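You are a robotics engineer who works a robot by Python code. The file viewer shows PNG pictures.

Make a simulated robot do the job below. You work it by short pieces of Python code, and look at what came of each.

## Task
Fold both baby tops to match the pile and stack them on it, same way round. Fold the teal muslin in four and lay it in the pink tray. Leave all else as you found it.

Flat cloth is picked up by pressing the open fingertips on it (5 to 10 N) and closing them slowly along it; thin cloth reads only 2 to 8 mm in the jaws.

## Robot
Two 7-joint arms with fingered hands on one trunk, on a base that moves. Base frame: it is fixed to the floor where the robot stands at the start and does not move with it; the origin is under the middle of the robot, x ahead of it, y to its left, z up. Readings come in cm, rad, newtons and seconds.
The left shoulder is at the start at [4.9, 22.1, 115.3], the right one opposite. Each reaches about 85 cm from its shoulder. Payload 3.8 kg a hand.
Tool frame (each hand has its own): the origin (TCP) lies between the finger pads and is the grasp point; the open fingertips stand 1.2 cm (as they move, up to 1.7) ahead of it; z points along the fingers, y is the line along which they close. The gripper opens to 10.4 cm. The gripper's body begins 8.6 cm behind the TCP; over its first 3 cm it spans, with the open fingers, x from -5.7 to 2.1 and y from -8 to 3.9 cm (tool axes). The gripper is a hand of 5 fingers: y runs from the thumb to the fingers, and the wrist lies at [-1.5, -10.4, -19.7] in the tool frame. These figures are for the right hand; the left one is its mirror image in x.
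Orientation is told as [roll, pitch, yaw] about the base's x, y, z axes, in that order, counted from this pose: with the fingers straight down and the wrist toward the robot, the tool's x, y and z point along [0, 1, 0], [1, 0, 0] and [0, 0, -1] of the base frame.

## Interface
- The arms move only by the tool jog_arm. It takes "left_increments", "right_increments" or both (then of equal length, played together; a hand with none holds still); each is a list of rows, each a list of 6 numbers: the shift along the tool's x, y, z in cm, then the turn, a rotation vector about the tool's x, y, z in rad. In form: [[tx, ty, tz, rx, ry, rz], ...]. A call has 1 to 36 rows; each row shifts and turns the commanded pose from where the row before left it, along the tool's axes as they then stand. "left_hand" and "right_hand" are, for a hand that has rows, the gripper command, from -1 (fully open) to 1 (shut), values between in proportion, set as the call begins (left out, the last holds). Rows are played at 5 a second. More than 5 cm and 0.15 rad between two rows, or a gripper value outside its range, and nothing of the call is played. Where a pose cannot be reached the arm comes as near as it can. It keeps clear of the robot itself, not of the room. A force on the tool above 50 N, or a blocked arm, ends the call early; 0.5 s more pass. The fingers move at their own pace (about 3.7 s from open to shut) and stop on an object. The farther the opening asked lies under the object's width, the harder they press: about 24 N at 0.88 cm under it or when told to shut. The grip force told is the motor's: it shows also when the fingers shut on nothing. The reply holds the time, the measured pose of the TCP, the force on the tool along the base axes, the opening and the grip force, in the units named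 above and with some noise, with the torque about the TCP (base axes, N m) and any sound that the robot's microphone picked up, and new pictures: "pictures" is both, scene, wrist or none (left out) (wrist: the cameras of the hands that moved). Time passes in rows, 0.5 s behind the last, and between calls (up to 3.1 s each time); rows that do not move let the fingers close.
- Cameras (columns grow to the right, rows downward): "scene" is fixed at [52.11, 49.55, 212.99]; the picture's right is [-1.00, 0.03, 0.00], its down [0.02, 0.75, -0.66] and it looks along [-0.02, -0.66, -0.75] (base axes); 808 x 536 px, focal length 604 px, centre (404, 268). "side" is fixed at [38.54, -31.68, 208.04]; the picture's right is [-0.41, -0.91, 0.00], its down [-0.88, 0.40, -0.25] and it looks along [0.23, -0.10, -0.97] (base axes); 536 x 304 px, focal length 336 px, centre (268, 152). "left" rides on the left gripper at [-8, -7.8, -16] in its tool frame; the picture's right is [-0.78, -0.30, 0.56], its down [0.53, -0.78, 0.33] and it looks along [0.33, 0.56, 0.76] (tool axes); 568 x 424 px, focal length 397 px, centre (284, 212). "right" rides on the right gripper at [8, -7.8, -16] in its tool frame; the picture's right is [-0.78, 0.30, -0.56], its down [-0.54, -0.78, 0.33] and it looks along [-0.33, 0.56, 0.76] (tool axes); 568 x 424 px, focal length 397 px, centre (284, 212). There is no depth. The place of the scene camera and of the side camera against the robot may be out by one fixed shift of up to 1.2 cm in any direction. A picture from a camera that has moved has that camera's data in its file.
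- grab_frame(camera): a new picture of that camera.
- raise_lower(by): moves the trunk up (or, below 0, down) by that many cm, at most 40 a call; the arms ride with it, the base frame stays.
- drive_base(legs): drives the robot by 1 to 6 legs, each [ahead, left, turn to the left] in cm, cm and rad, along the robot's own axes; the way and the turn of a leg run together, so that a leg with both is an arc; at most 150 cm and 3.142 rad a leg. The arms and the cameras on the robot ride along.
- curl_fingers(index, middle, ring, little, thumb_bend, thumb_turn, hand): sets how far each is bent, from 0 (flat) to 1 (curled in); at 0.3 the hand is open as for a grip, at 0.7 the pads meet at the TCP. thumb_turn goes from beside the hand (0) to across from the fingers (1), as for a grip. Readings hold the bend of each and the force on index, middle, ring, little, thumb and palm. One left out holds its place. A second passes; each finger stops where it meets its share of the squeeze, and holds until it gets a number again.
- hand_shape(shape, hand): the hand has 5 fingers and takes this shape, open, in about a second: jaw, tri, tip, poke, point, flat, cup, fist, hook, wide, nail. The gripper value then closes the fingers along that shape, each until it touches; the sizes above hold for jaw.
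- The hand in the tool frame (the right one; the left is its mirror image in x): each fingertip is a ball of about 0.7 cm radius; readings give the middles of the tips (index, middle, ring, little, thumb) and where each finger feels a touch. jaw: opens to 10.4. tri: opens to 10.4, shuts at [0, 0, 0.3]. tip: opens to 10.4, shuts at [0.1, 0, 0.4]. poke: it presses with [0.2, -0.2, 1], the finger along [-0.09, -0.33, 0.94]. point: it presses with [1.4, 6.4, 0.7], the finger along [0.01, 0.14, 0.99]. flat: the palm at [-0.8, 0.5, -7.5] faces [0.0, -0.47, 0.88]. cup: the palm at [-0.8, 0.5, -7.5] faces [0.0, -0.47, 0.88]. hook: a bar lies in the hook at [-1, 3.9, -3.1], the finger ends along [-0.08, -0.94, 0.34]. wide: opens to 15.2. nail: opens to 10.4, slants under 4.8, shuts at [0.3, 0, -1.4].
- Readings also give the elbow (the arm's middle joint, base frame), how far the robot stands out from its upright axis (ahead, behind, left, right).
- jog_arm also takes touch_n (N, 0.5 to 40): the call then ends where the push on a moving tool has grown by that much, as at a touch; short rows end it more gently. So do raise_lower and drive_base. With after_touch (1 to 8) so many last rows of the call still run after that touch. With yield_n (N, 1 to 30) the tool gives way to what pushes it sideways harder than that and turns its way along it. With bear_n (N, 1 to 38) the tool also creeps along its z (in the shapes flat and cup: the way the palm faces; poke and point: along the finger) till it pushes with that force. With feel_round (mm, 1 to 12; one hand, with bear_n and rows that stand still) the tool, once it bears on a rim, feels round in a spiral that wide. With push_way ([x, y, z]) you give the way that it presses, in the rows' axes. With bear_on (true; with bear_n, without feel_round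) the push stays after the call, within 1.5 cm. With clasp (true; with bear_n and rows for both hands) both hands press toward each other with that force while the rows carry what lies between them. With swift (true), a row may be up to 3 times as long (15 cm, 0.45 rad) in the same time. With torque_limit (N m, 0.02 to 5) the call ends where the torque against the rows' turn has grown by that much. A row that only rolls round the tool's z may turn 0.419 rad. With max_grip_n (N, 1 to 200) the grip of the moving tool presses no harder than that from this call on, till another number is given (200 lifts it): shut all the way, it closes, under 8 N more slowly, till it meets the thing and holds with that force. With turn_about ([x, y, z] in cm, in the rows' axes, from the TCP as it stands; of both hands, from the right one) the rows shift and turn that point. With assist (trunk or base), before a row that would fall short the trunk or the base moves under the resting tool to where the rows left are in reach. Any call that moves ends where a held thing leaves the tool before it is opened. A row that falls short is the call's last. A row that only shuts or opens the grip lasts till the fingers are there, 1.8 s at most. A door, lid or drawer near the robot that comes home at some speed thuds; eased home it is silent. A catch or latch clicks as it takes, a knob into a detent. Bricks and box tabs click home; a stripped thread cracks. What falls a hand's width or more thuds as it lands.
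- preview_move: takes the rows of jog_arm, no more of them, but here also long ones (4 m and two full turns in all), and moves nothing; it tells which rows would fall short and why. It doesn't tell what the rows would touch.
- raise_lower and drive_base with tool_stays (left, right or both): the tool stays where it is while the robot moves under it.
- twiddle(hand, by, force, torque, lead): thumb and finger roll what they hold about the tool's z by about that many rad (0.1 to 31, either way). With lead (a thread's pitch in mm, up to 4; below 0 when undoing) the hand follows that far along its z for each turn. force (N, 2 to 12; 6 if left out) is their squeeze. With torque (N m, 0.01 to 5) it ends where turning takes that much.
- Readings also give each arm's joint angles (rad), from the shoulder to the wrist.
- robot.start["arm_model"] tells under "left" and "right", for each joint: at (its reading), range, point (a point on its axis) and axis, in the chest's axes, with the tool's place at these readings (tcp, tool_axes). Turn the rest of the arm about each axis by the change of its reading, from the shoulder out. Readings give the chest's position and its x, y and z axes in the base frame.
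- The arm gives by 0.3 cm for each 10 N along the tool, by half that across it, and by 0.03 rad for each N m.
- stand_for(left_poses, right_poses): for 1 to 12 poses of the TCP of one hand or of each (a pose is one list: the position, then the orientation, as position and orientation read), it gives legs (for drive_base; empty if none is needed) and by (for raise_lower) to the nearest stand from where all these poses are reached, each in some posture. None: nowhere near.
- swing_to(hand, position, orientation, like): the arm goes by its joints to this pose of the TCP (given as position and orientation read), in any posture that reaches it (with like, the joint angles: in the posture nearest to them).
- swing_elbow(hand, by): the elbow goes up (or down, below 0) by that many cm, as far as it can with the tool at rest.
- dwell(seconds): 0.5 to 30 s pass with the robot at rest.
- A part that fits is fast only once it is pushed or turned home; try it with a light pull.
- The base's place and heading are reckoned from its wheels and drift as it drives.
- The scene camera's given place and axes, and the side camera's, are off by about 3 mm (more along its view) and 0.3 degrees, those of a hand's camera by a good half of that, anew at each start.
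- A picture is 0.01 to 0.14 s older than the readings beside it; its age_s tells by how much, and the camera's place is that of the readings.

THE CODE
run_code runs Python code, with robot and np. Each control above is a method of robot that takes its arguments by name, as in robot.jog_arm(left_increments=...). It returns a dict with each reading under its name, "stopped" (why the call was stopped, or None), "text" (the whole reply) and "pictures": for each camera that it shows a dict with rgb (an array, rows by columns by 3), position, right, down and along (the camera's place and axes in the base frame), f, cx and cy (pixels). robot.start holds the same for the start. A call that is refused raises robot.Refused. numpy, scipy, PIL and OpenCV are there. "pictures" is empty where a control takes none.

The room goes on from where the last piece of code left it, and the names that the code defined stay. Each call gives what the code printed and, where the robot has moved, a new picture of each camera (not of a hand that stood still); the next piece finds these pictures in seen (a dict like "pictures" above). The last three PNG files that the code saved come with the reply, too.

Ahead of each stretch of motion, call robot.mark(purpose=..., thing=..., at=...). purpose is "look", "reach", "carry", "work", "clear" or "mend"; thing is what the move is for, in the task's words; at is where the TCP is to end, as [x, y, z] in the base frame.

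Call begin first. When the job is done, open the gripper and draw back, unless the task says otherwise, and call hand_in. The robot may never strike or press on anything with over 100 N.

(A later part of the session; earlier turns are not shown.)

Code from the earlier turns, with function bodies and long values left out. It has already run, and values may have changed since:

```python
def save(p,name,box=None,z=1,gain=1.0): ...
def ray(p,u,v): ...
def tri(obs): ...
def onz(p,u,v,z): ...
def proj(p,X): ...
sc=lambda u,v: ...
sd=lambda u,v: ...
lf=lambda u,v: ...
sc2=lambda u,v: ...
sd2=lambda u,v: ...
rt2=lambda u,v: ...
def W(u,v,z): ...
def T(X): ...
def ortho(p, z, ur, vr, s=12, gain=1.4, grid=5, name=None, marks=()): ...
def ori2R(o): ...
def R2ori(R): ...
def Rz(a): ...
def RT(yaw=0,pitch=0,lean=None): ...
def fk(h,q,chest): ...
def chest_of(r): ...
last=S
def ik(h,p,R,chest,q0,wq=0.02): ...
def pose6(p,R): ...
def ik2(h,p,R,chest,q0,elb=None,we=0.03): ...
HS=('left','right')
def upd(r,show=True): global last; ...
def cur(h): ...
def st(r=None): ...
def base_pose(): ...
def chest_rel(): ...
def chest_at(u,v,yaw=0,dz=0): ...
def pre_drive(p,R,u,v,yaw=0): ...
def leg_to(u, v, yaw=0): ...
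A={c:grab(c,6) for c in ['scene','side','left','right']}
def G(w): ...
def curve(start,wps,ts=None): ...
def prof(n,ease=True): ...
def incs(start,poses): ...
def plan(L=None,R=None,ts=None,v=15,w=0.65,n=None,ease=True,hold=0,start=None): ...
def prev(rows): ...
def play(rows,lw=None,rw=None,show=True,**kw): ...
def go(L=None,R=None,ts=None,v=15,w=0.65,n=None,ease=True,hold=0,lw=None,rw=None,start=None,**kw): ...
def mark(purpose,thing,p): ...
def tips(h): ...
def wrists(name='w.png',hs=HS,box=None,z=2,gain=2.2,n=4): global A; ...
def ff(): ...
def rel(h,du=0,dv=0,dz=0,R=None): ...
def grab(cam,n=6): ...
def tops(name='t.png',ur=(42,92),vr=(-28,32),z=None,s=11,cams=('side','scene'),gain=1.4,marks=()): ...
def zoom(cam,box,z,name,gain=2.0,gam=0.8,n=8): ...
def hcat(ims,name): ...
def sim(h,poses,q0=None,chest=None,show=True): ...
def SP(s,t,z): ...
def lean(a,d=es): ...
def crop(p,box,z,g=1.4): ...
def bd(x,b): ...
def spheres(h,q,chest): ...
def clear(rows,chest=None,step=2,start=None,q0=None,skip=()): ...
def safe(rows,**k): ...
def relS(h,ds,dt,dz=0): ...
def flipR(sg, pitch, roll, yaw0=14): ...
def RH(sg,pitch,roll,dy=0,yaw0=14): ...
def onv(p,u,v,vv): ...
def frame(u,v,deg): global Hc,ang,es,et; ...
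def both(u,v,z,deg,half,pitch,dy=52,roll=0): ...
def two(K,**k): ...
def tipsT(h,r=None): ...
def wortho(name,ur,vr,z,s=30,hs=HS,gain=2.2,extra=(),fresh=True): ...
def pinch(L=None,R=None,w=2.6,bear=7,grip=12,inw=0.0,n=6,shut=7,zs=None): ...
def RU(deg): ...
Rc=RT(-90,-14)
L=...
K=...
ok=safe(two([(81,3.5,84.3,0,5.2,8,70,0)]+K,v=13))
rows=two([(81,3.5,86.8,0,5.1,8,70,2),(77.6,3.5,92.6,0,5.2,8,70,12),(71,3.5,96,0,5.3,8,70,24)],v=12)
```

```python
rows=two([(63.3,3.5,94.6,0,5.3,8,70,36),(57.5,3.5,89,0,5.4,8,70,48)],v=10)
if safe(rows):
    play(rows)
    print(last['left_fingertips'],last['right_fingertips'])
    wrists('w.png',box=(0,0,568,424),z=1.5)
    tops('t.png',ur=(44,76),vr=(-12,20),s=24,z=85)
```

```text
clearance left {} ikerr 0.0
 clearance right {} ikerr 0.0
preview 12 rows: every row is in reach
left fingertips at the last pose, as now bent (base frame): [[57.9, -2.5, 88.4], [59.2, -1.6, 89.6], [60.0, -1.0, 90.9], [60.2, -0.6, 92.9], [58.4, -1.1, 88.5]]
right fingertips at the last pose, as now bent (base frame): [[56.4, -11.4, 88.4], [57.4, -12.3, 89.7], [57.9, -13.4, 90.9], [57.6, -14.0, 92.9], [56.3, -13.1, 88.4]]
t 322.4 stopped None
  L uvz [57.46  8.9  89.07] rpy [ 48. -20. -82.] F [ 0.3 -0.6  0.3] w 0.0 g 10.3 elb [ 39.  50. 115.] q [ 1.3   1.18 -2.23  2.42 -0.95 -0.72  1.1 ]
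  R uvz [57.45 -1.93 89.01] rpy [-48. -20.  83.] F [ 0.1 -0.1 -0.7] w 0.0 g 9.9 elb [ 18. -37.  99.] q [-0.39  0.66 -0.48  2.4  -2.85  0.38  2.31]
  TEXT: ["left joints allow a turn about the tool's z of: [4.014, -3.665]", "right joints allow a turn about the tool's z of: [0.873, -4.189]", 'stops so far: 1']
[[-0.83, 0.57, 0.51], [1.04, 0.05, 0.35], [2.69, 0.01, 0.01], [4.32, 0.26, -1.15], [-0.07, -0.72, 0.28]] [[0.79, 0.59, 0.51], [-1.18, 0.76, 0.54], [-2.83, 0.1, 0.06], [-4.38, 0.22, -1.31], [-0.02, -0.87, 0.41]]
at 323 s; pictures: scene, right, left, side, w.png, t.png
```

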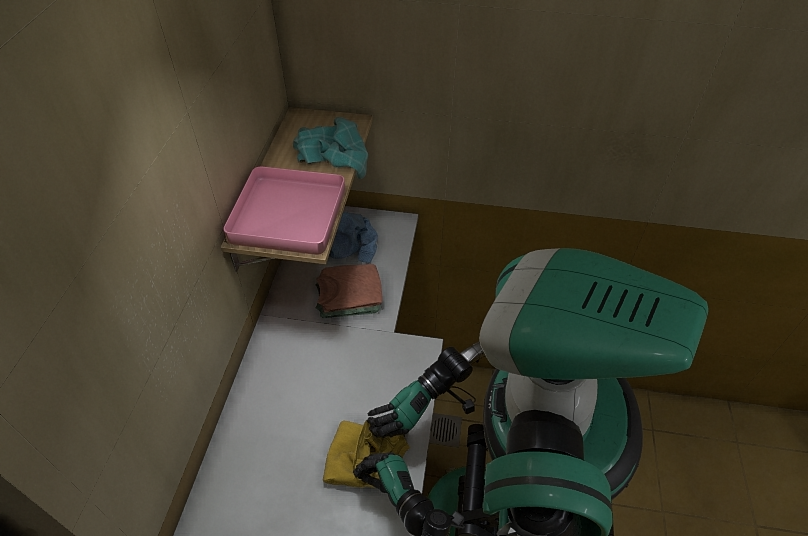

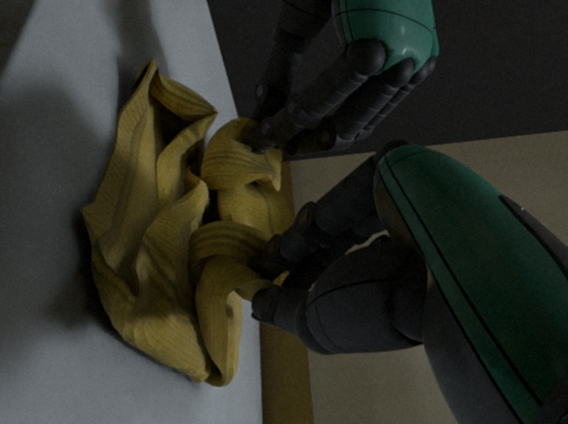

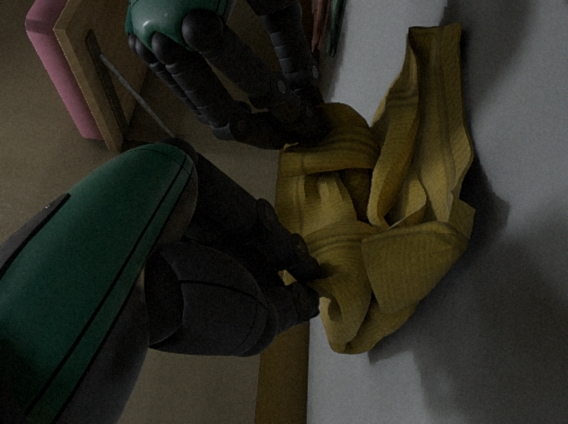

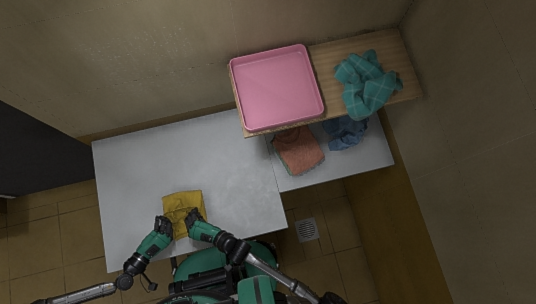

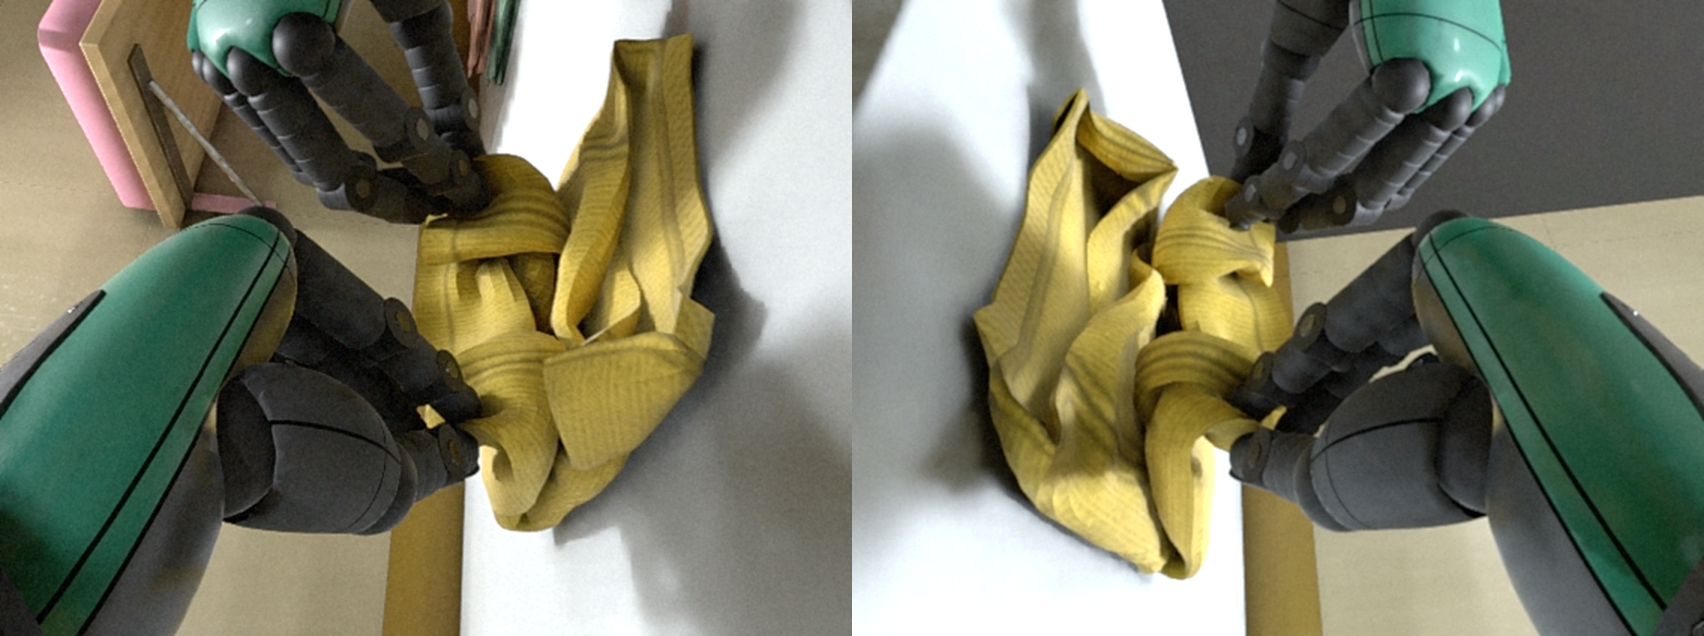

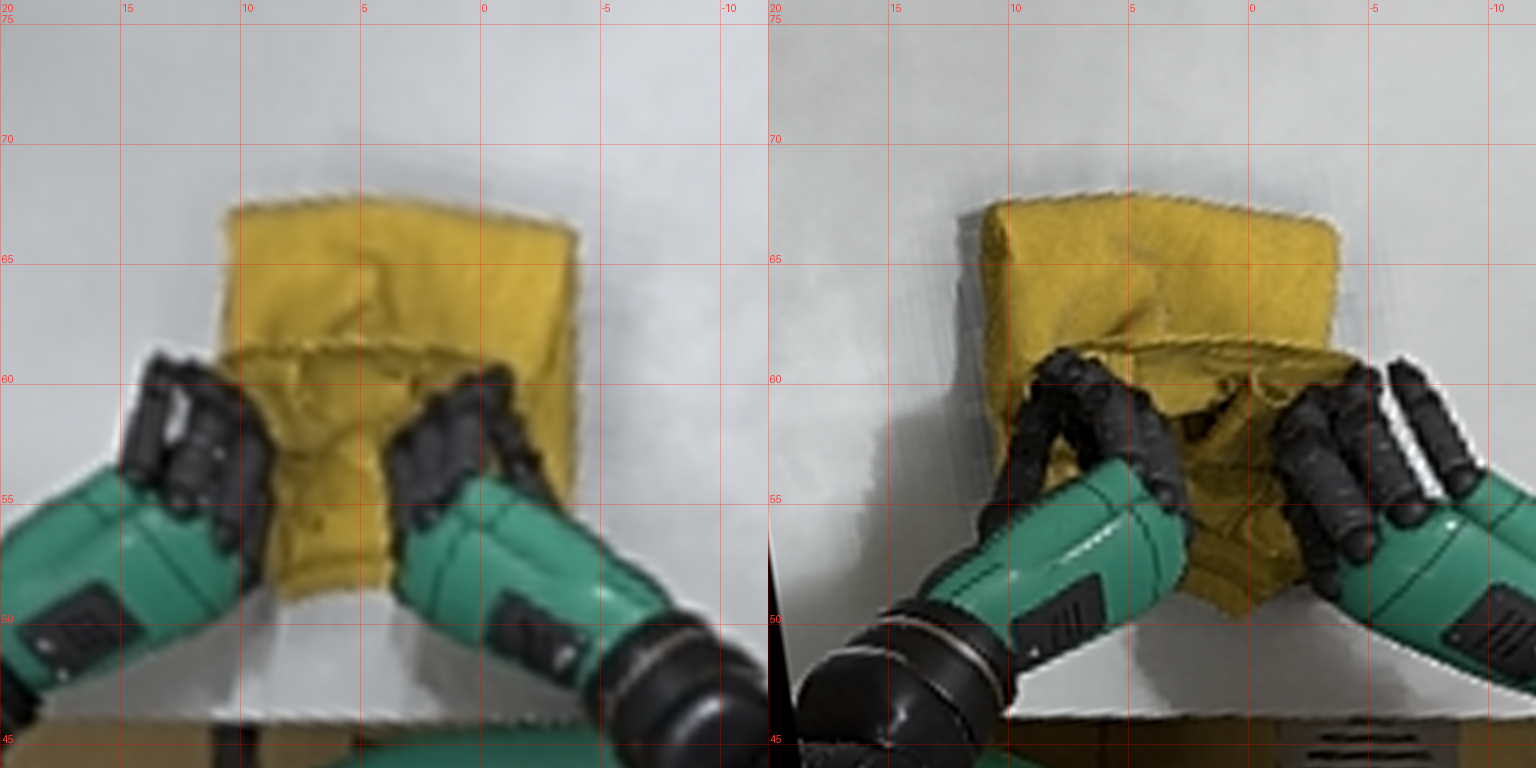

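```python
for ro_,u_ in ((72,56),(65,56),(58,56)):
    rows=two([(u_,3.5,89,0,5.5,8,70,ro_)],v=8,w=0.5)
    print(ro_,safe(rows))
```

```text
clearance left {} ikerr 0.0
 clearance right {} ikerr 0.0
preview 7 rows: every row is in reach
left fingertips at the last pose, as now bent (base frame): [[56.8, -2.2, 88.4], [57.5, -1.2, 89.9], [57.7, -0.5, 91.4], [57.1, 0.1, 93.2], [57.2, -0.8, 88.5]]
right fingertips at the last pose, as now bent (base frame): [[55.2, -11.3, 88.4], [55.6, -11.9, 90.2], [55.5, -13.1, 91.5], [54.5, -13.5, 93.2], [55.0, -12.9, 88.5]]
72 True
 clearance left {} ikerr 0.0
 clearance right {} ikerr 0.0
preview 5 rows: every row is in reach
left fingertips at the last pose, as now bent (base frame): [[56.7, -2.2, 88.3], [57.6, -1.2, 89.8], [57.9, -0.6, 91.3], [57.6, 0.0, 93.2], [57.1, -0.8, 88.5]]
right fingertips at the last pose, as now bent (base frame): [[55.1, -11.3, 88.4], [55.8, -12.0, 90.1], [55.8, -13.2, 91.4], [55.0, -13.6, 93.2], [55.0, -12.9, 88.5]]
65 True
 clearance left {} ikerr 0.0
 clearance right {} ikerr 0.0
preview 2 rows: every row is in reach
left fingertips at the last pose, as now bent (base frame): [[56.6, -2.2, 88.3], [57.7, -1.2, 89.7], [58.2, -0.6, 91.1], [58.1, 0.0, 93.1], [57.1, -0.8, 88.4]]
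right fingertips at the last pose, as now bent (base frame): [[55.0, -11.3, 88.4], [55.9, -12.0, 90.0], [56.1, -13.2, 91.2], [55.5, -13.7, 93.1], [54.9, -12.9, 88.5]]
58 True
at 323 s; pictures: scene, side
```

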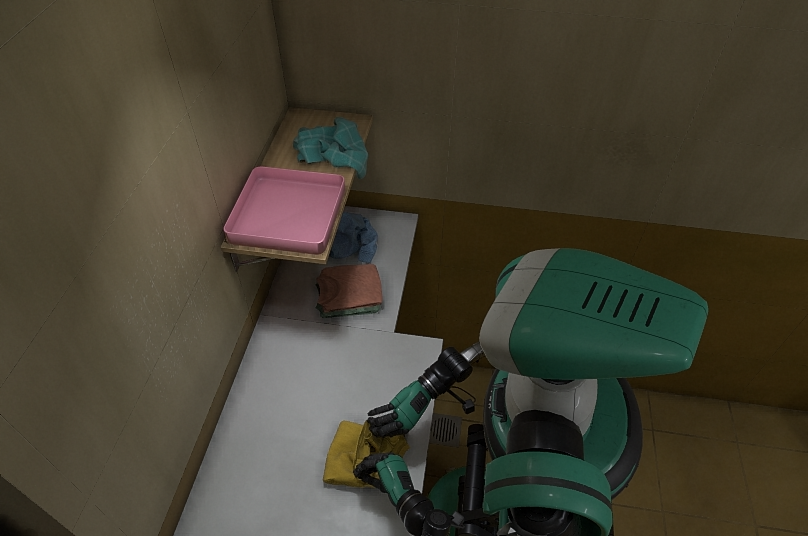

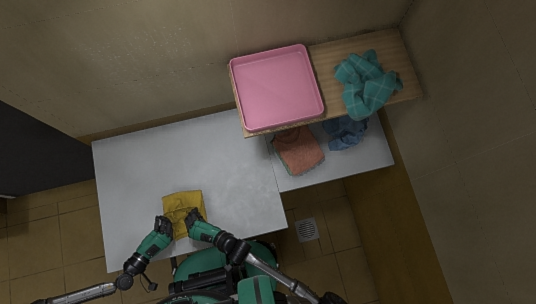

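```python
rows=two([(56,3.5,89,0,5.5,8,70,78)],v=8,w=0.55)
if safe(rows):
    play(rows)
    wrists('w.png',box=(0,0,568,424),z=1.5)
    tops('t.png',ur=(44,76),vr=(-12,20),s=24,z=85)
```

```text
clearance left {'table': (np.float64(3.5), 'thumb', 6)} ikerr 0.0
 clearance right {'table': (np.float64(3.5), 'thumb', 6)} ikerr 0.0
preview 7 rows: every row is in reach
left fingertips at the last pose, as now bent (base frame): [[56.9, -2.2, 88.4], [57.4, -1.1, 90.0], [57.4, -0.4, 91.5], [56.6, 0.2, 93.2], [57.2, -0.8, 88.6]]
right fingertips at the last pose, as now bent (base frame): [[55.2, -11.3, 88.5], [55.5, -11.9, 90.3], [55.2, -13.1, 91.6], [54.1, -13.5, 93.2], [55.1, -12.9, 88.6]]
t 324.7 stopped None
  L uvz [55.97  9.02 89.  ] rpy [ 81. -21. -94.] F [ 0.2 -0.8  0.5] w 0.0 g 10.0 elb [ 39.  48. 110.] q [ 0.94  1.05 -2.15  2.18 -1.65 -1.1   1.12]
  R uvz [56.05 -1.99 88.96] rpy [-80. -21.  94.] F [-0.2 -0.1 -0.7] w 0.0 g 10.2 elb [ 16. -37. 100.] q [-0.48  0.67 -0.58  2.16 -2.79 -0.33  1.77]
  TEXT: ["left joints allow a turn about the tool's z of: [3.142, -0.698]", "right joints allow a turn about the tool's z of: [0.524, -1.047]", 'stops so far: 1']
at 325 s; pictures: scene, right, left, side, w.png, t.png
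```

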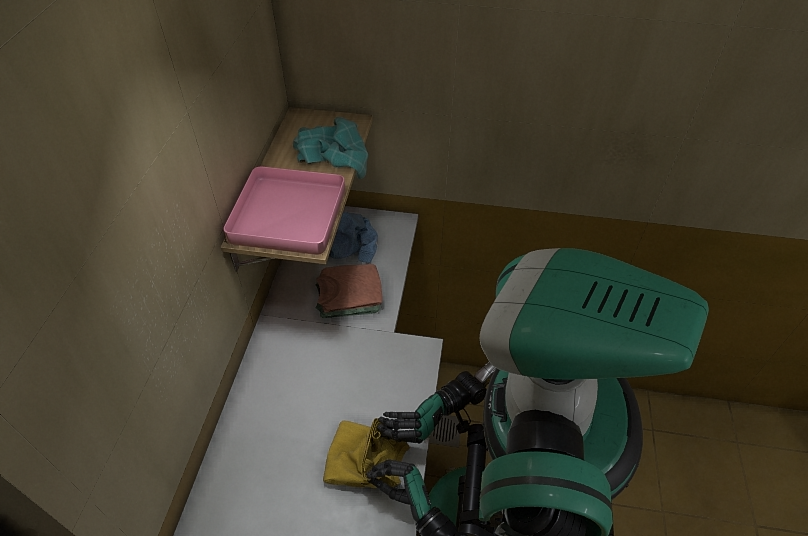

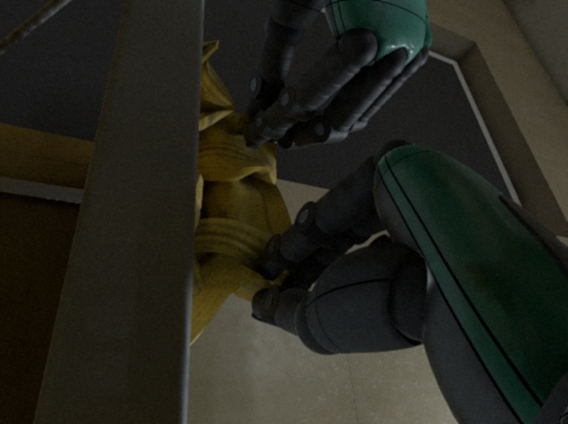

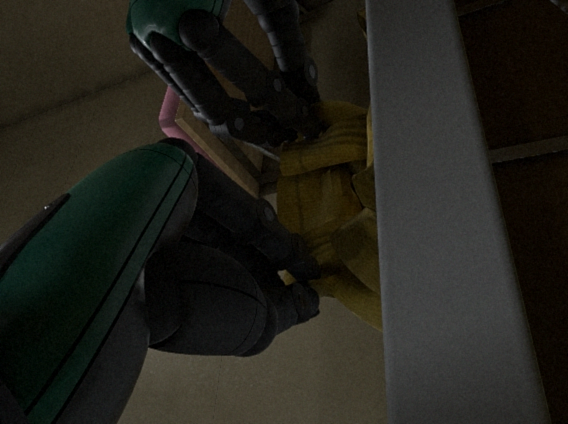

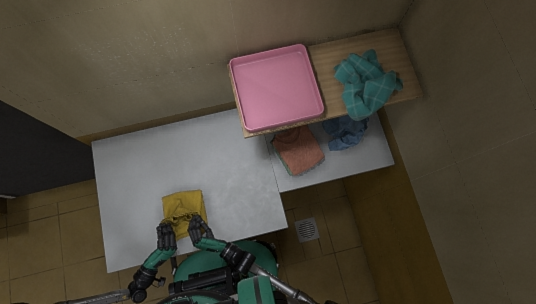

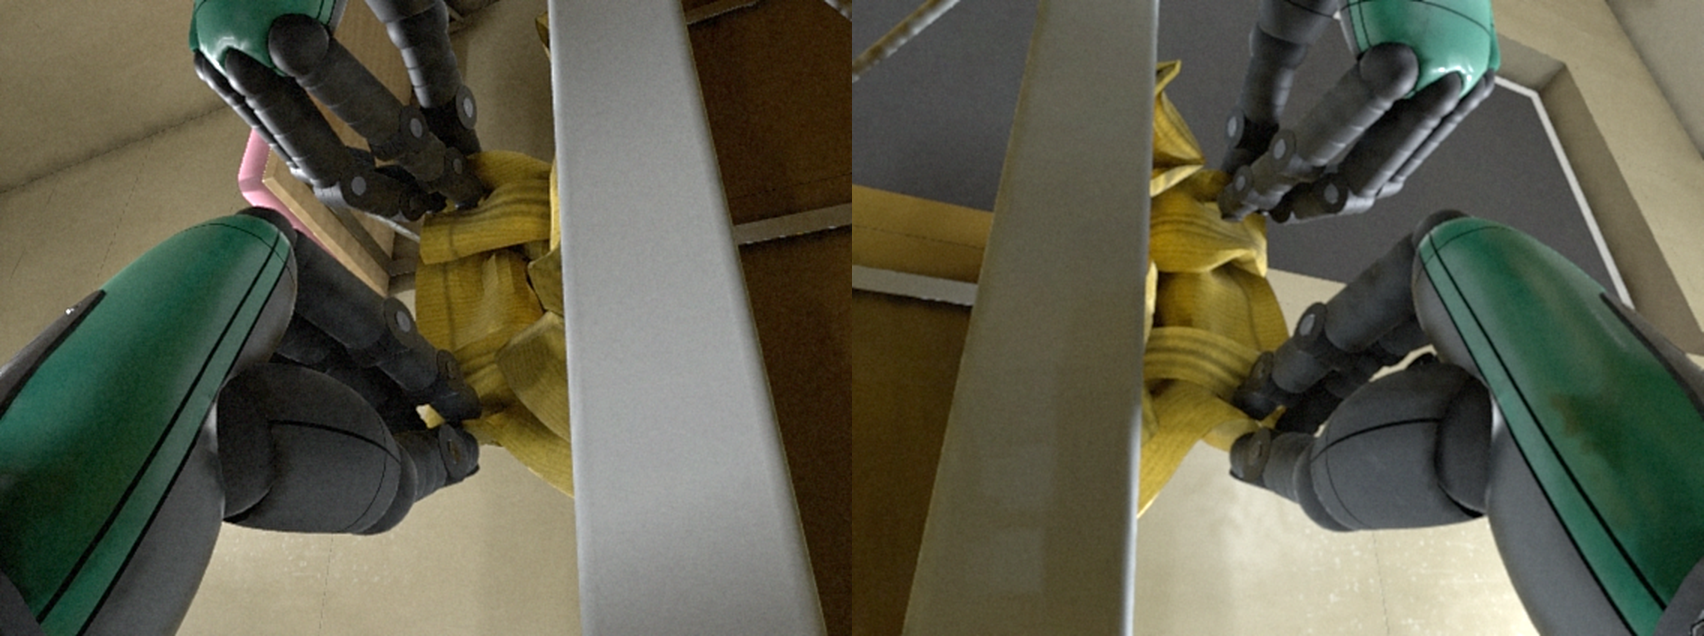

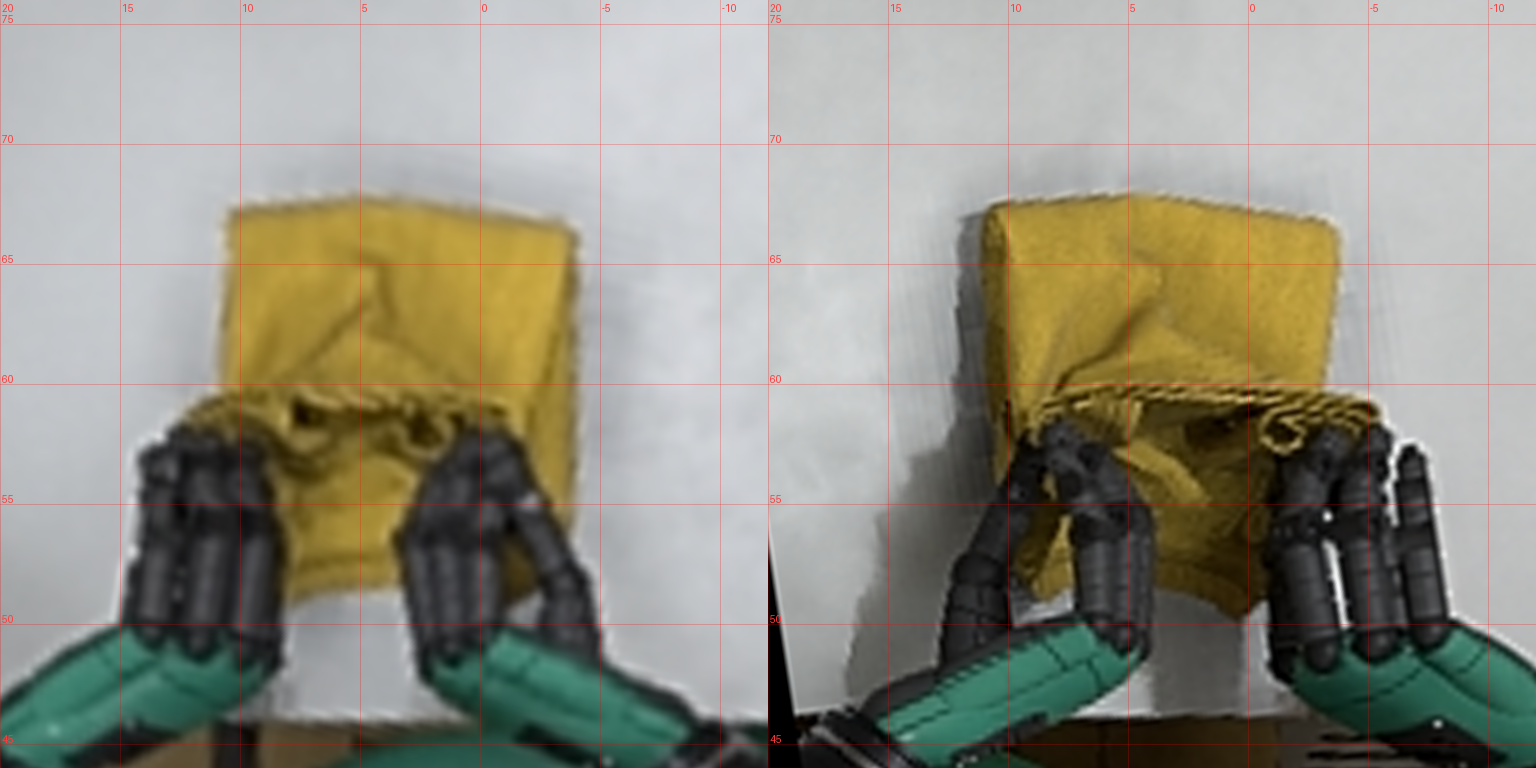

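```python
rows=two([(55.4,3.5,88.9,0,5.6,8,70,78),(53.2,3.5,88.9,0,6.2,8,70,76),(53.2,3.5,89.2,0,9,8,72,62),(54.8,3.5,89.2,0,10,8,76,40)],ts=[0.9,1.6,2.4,3.4],n=17)
if safe(rows):
    mark('clear','yellow baby top',W(54.8,13.5,89.2))
    play(rows,lw=3.0,rw=3.0)
    wrists('w.png',box=(0,0,568,424),z=1.5)
    tops('t.png',ur=(44,76),vr=(-12,20),s=24,z=85)
```

```text
clearance left {'table': (np.float64(3.4), 'thumb', 4)} ikerr 0.13
 clearance right {'table': (np.float64(3.4), 'thumb', 4)} ikerr 0.02
preview 17 rows: every row is in reach
left fingertips at the last pose, as now bent (base frame): [[56.0, 2.6, 88.5], [57.5, 3.3, 89.6], [58.5, 3.6, 90.9], [58.9, 3.9, 92.8], [56.6, 3.9, 88.6]]
right fingertips at the last pose, as now bent (base frame): [[52.7, -15.5, 88.6], [54.1, -16.1, 89.8], [54.7, -17.3, 90.9], [54.8, -17.7, 92.9], [52.7, -17.1, 88.7]]
t 329.2 stopped None
  L uvz [54.87 13.44 89.18] rpy [ 40. -15. -84.] F [ 0.1 -0.5  0.8] w 3.01 g 0.1 elb [ 31.  53. 118.] q [ 1.17  1.49 -2.02  2.51 -0.79 -0.34  0.93]
  R uvz [54.78 -6.52 89.21] rpy [-40. -15.  84.] F [-0.4 -0.2 -0.9] w 3.07 g 0.1 elb [ 13. -35. 100.] q [-0.6   0.55 -0.15  2.51 -2.31  0.68  1.8 ]
  TEXT: ["left joints allow a turn about the tool's z of: [0.0, -3.491]", "right joints allow a turn about the tool's z of: [1.222, -4.189]", 'stops so far: 1']
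at 329 s; pictures: scene, right, left, side, w.png, t.png
```

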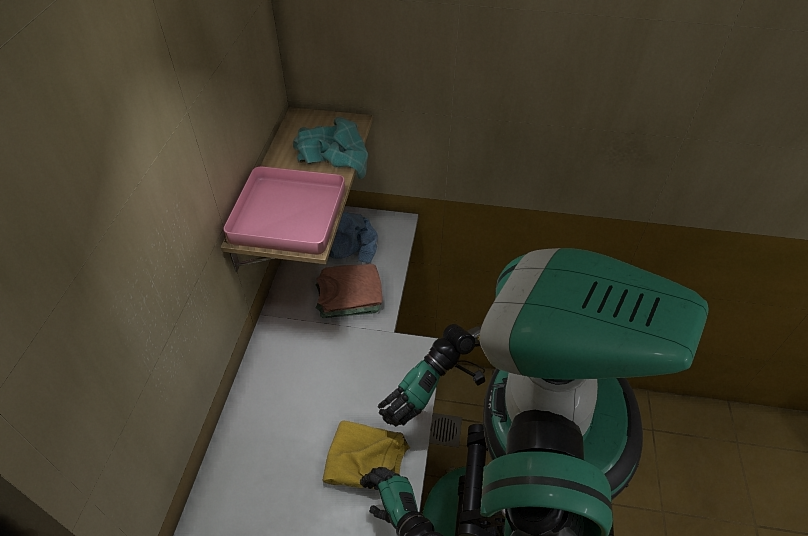

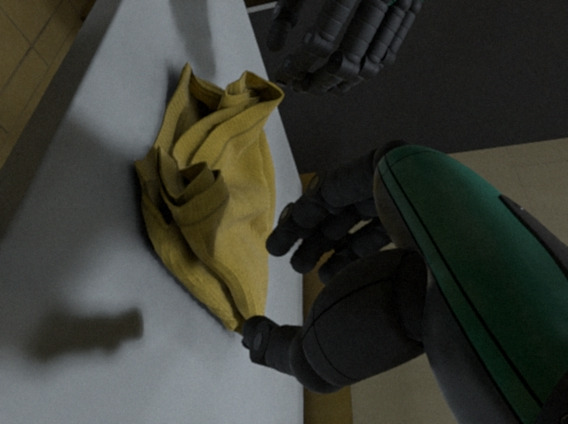

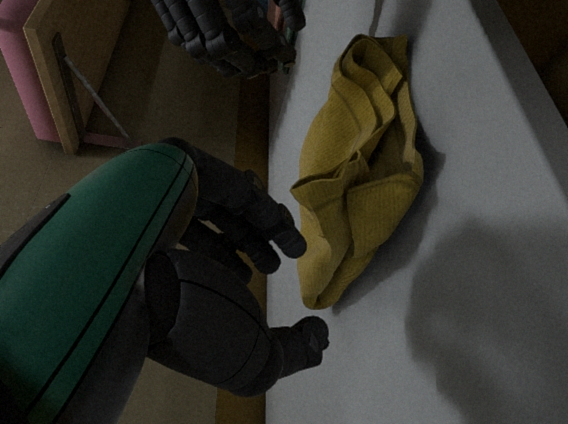

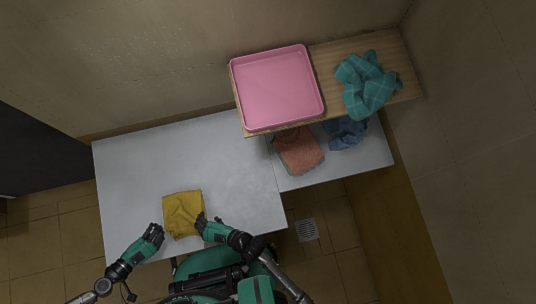

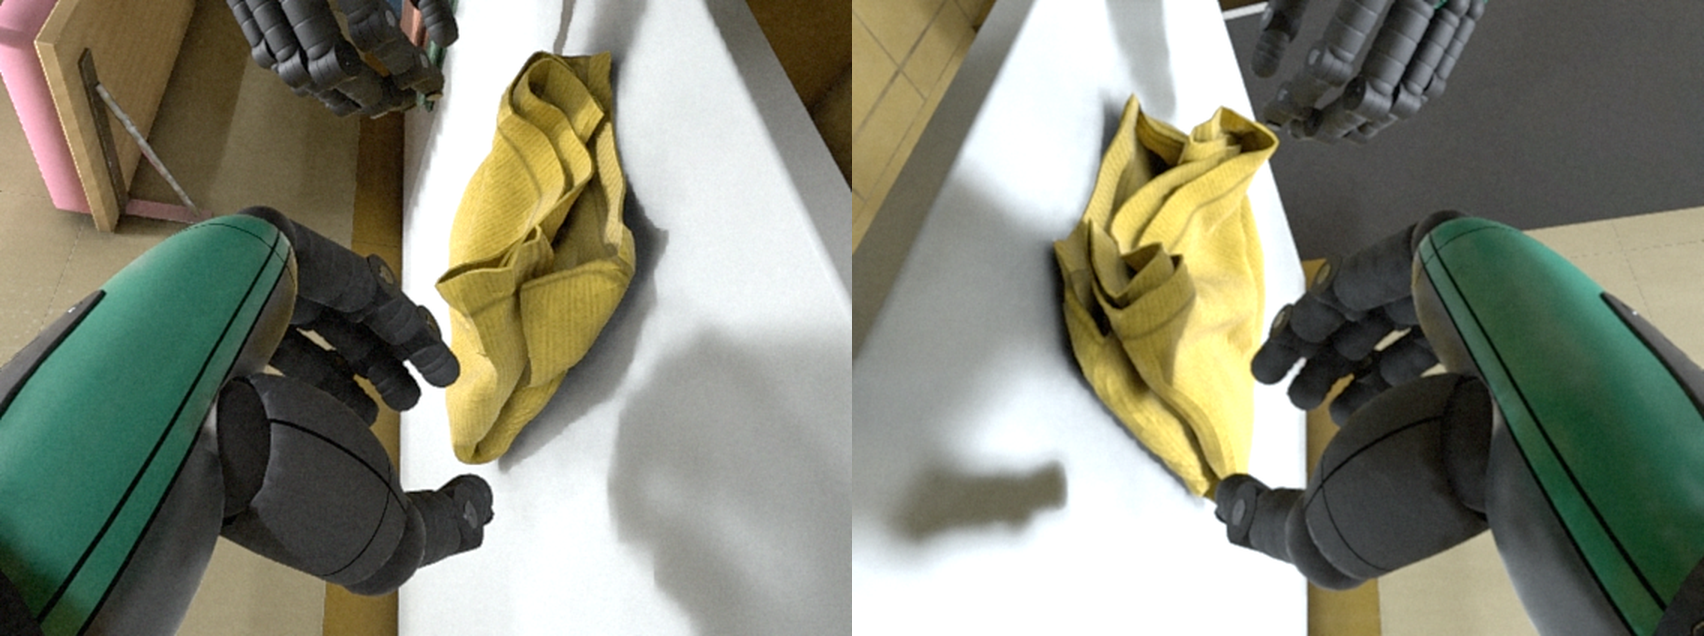

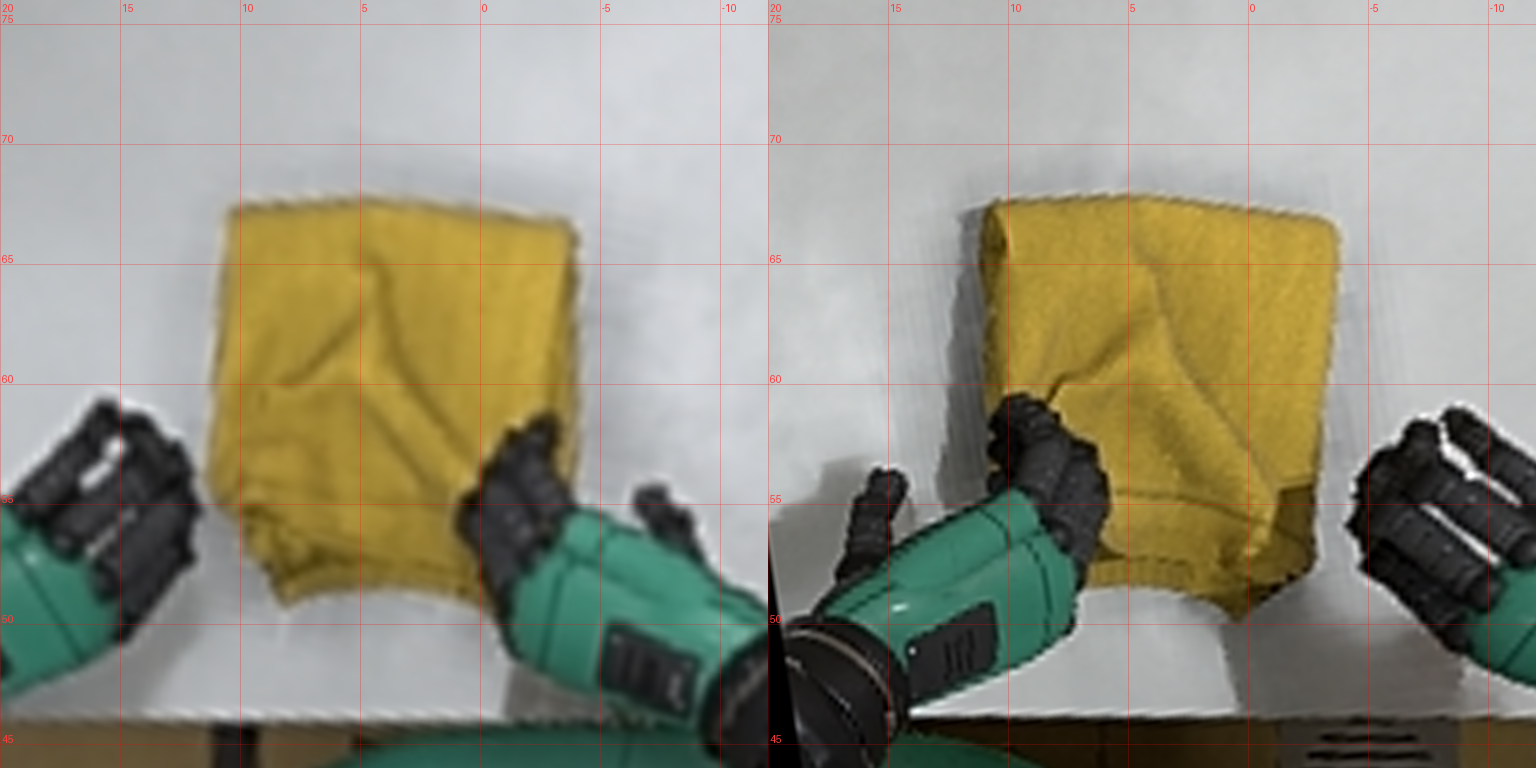

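```python
KP=[(56,3.7,90.5,0,6.5,10,76,40),(56,3.7,85,0,5.2,10,76,42)]
KF=[(56.3,3.7,89,0,5,10,76,30),(55.5,3.7,95.5,0,5,10,76,0),(54.5,3.7,96,0,5,10,76,-30),(59,3.7,92,0,5,10,76,-55),(63.5,3.7,88.3,0,5,10,76,-70)]
rows=two(KP+KF,v=12)
print(safe(rows));print(clear.q)
for i,h in enumerate(HS): sim(h,[both(*k)[i] for k in KP+KF])
```

```text
clearance left {'table': (np.float64(1.6), 'knuck', 31)} ikerr 0.35
 clearance right {'table': (np.float64(1.6), 'knuck', 31)} ikerr 0.14
preview 32 rows: left hand would fall short: row 3 (row 3: joint 4 at its end (1 is at the shoulder); short by 0.9 cm and 0.0 rad; another posture of the arm reaches the last pose; with assist the robot looks for a place from which the rows are in reach)
left fingertips at the last pose, as now bent (base frame): [[63.6, -5.1, 88.2], [64.2, -4.8, 86.7], [65.2, -4.5, 85.4], [66.9, -4.4, 84.3], [63.6, -0.6, 88.5]]
right fingertips at the last pose, as now bent (base frame): [[62.6, -10.5, 88.4], [63.1, -11.0, 86.8], [64.0, -11.5, 85.5], [65.6, -12.3, 84.5], [61.0, -14.7, 88.6]]
False
{'left': array([ 1.37,  0.41, -1.98,  0.87,  2.83, -1.51, -0.69]), 'right': array([ 0.78,  0.03, -0.3 ,  0.81, -1.85,  1.99,  2.75])}
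[56. 10. 90.] q [ 0.35  1.37 -1.12  2.5  -0.33 -0.33  0.45] err 0.07 elb [ 30.  52. 114.] wr [ 43.  24. 103.]
[56.  9. 85.] q [ 0.12  1.19 -1.02  2.34 -0.55 -0.29  0.44] err 0.0 elb [ 29.  50. 109.] wr [43. 23. 97.]
[56.  9. 89.] q [ 0.28  1.24 -0.95  2.45  0.37 -0.41 -0.11] err 0.0 elb [ 31.  51. 111.] wr [ 46.  22. 103.]
[55.  9. 96.] q [ 0.63  1.17 -0.84  2.39  1.4  -0.87 -0.33] err 0.0 elb [ 36.  50. 111.] wr [ 54.  22. 113.]
[54.  9. 96.] q [ 0.8   0.99 -0.93  2.09  1.82 -1.18 -0.27] err 0.0 elb [ 40.  47. 110.] wr [ 62.  22. 112.]
[59.  9. 92.] q [ 0.9   0.71 -1.06  1.51  2.04 -1.45 -0.33] err 0.0 elb [ 45.  41. 107.] wr [ 72.  22. 104.]
[64.  9. 88.] q [ 1.    0.4  -1.13  0.87  2.12 -1.7  -0.45] err 0.0 elb [ 50.  33. 106.] wr [79. 22. 96.]
[56. -3. 90.] q [-0.5   0.34 -0.24  2.49 -2.39  0.83  1.75] err 0.0 elb [ 13. -29.  97.] wr [ 43. -16. 103.]
[56. -1. 85.] q [-0.53  0.32 -0.3   2.32 -2.33  0.66  1.56] err 0.0 elb [ 13. -28.  97.] wr [ 43. -15.  97.]
[56. -1. 89.] q [-0.35  0.36 -0.31  2.43 -2.45  0.97  2.  ] err 0.0 elb [ 17. -30.  95.] wr [ 46. -15. 103.]
[56. -1. 96.] q [ 0.25  0.59 -0.44  2.36 -2.06  1.38  2.74] err 0.0 elb [ 33. -36.  98.] wr [ 54. -15. 113.]
[55. -1. 96.] q [ 1.68  0.93 -1.9   2.06 -0.94  0.76  2.74] err 0.0 elb [ 46. -42. 121.] wr [ 62. -15. 112.]
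[59. -1. 92.] q [ 1.49  0.65 -1.88  1.48 -0.55  1.12  2.58] err 0.0 elb [ 51. -36. 117.] wr [ 72. -15. 104.]
[64. -1. 88.] q [ 1.28  0.32 -1.79  0.81 -0.47  1.52  2.54] err 0.0 elb [ 53. -27. 111.] wr [ 79. -15.  96.]
at 329 s; pictures: scene, side
```

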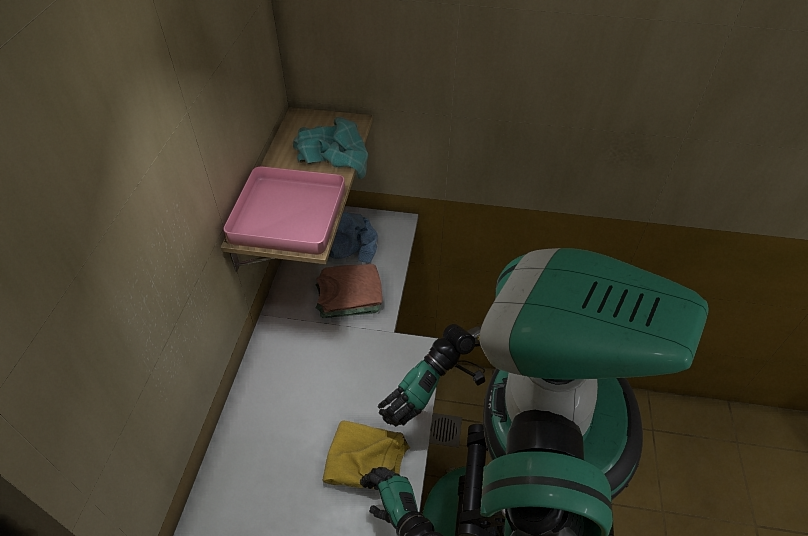

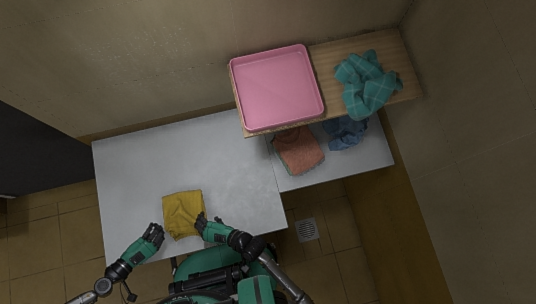

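```python
L=[(W(56.2,12,90.2),RH(-1,8,34,14,0)),(W(56.3,9.4,89.6),RH(-1,7,37,14,0))]
R=[(W(56.2,-4.6,90.2),RH(1,8,34,14,0)),(W(56.3,-1.9,89.6),RH(1,7,37,14,0))]
rows=plan(L,R,n=6)
if safe(rows):
    mark('reach','yellow baby top',W(56.3,9.4,84.5))
    play(rows,lw=3.4,rw=3.7)
    wrists('w.png',box=(0,0,568,424),z=1.5)
    tops('t.png',ur=(44,76),vr=(-12,20),s=24,z=85,marks=[t[:2] for h in HS for t in tipsT(h)])
    for h in HS: print(np.round(tipsT(h),1).tolist())
```

```text
clearance left {} ikerr 0.14
 clearance right {} ikerr 0.08
preview 6 rows: every row is in reach
left fingertips at the last pose, as now bent (base frame): [[56.7, -3.2, 89.4], [58.1, -3.0, 90.4], [59.1, -2.8, 91.7], [59.7, -2.5, 93.6], [57.4, 1.3, 88.8]]
right fingertips at the last pose, as now bent (base frame): [[55.5, -9.8, 89.5], [56.7, -10.4, 90.5], [57.6, -10.9, 91.8], [58.0, -11.4, 93.7], [54.6, -14.2, 88.8]]
t 330.8 stopped None
  L uvz [56.34  9.41 89.6 ] rpy [ 37. -14. -83.] F [ 0.3 -0.1  0.4] w 3.32 g 0.0 elb [ 36.  51. 117.] q [ 1.25  1.29 -2.    2.5  -0.34 -0.48  0.65]
  R uvz [56.3  -1.91 89.53] rpy [-37. -14.  83.] F [ 0.1 -0.1 -0.8] w 3.6 g 0.1 elb [ 16. -30.  96.] q [-0.42  0.38 -0.33  2.47 -2.56  0.87  1.96]
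  TEXT: ["left joints allow a turn about the tool's z of: [4.189, -3.142]", "right joints allow a turn about the tool's z of: [0.698, -4.538]", 'stops so far: 1']
[[56.4, 6.9, 89.5], [57.8, 7.3, 90.5], [58.7, 7.8, 91.7], [59.2, 8.1, 93.7], [56.2, 11.8, 88.8]]
[[56.4, 0.7, 89.5], [57.7, 0.3, 90.5], [58.7, -0.1, 91.7], [59.1, -0.5, 93.7], [56.1, -4.4, 88.7]]
at 331 s; pictures: scene, right, left, side, w.png, t.png
```

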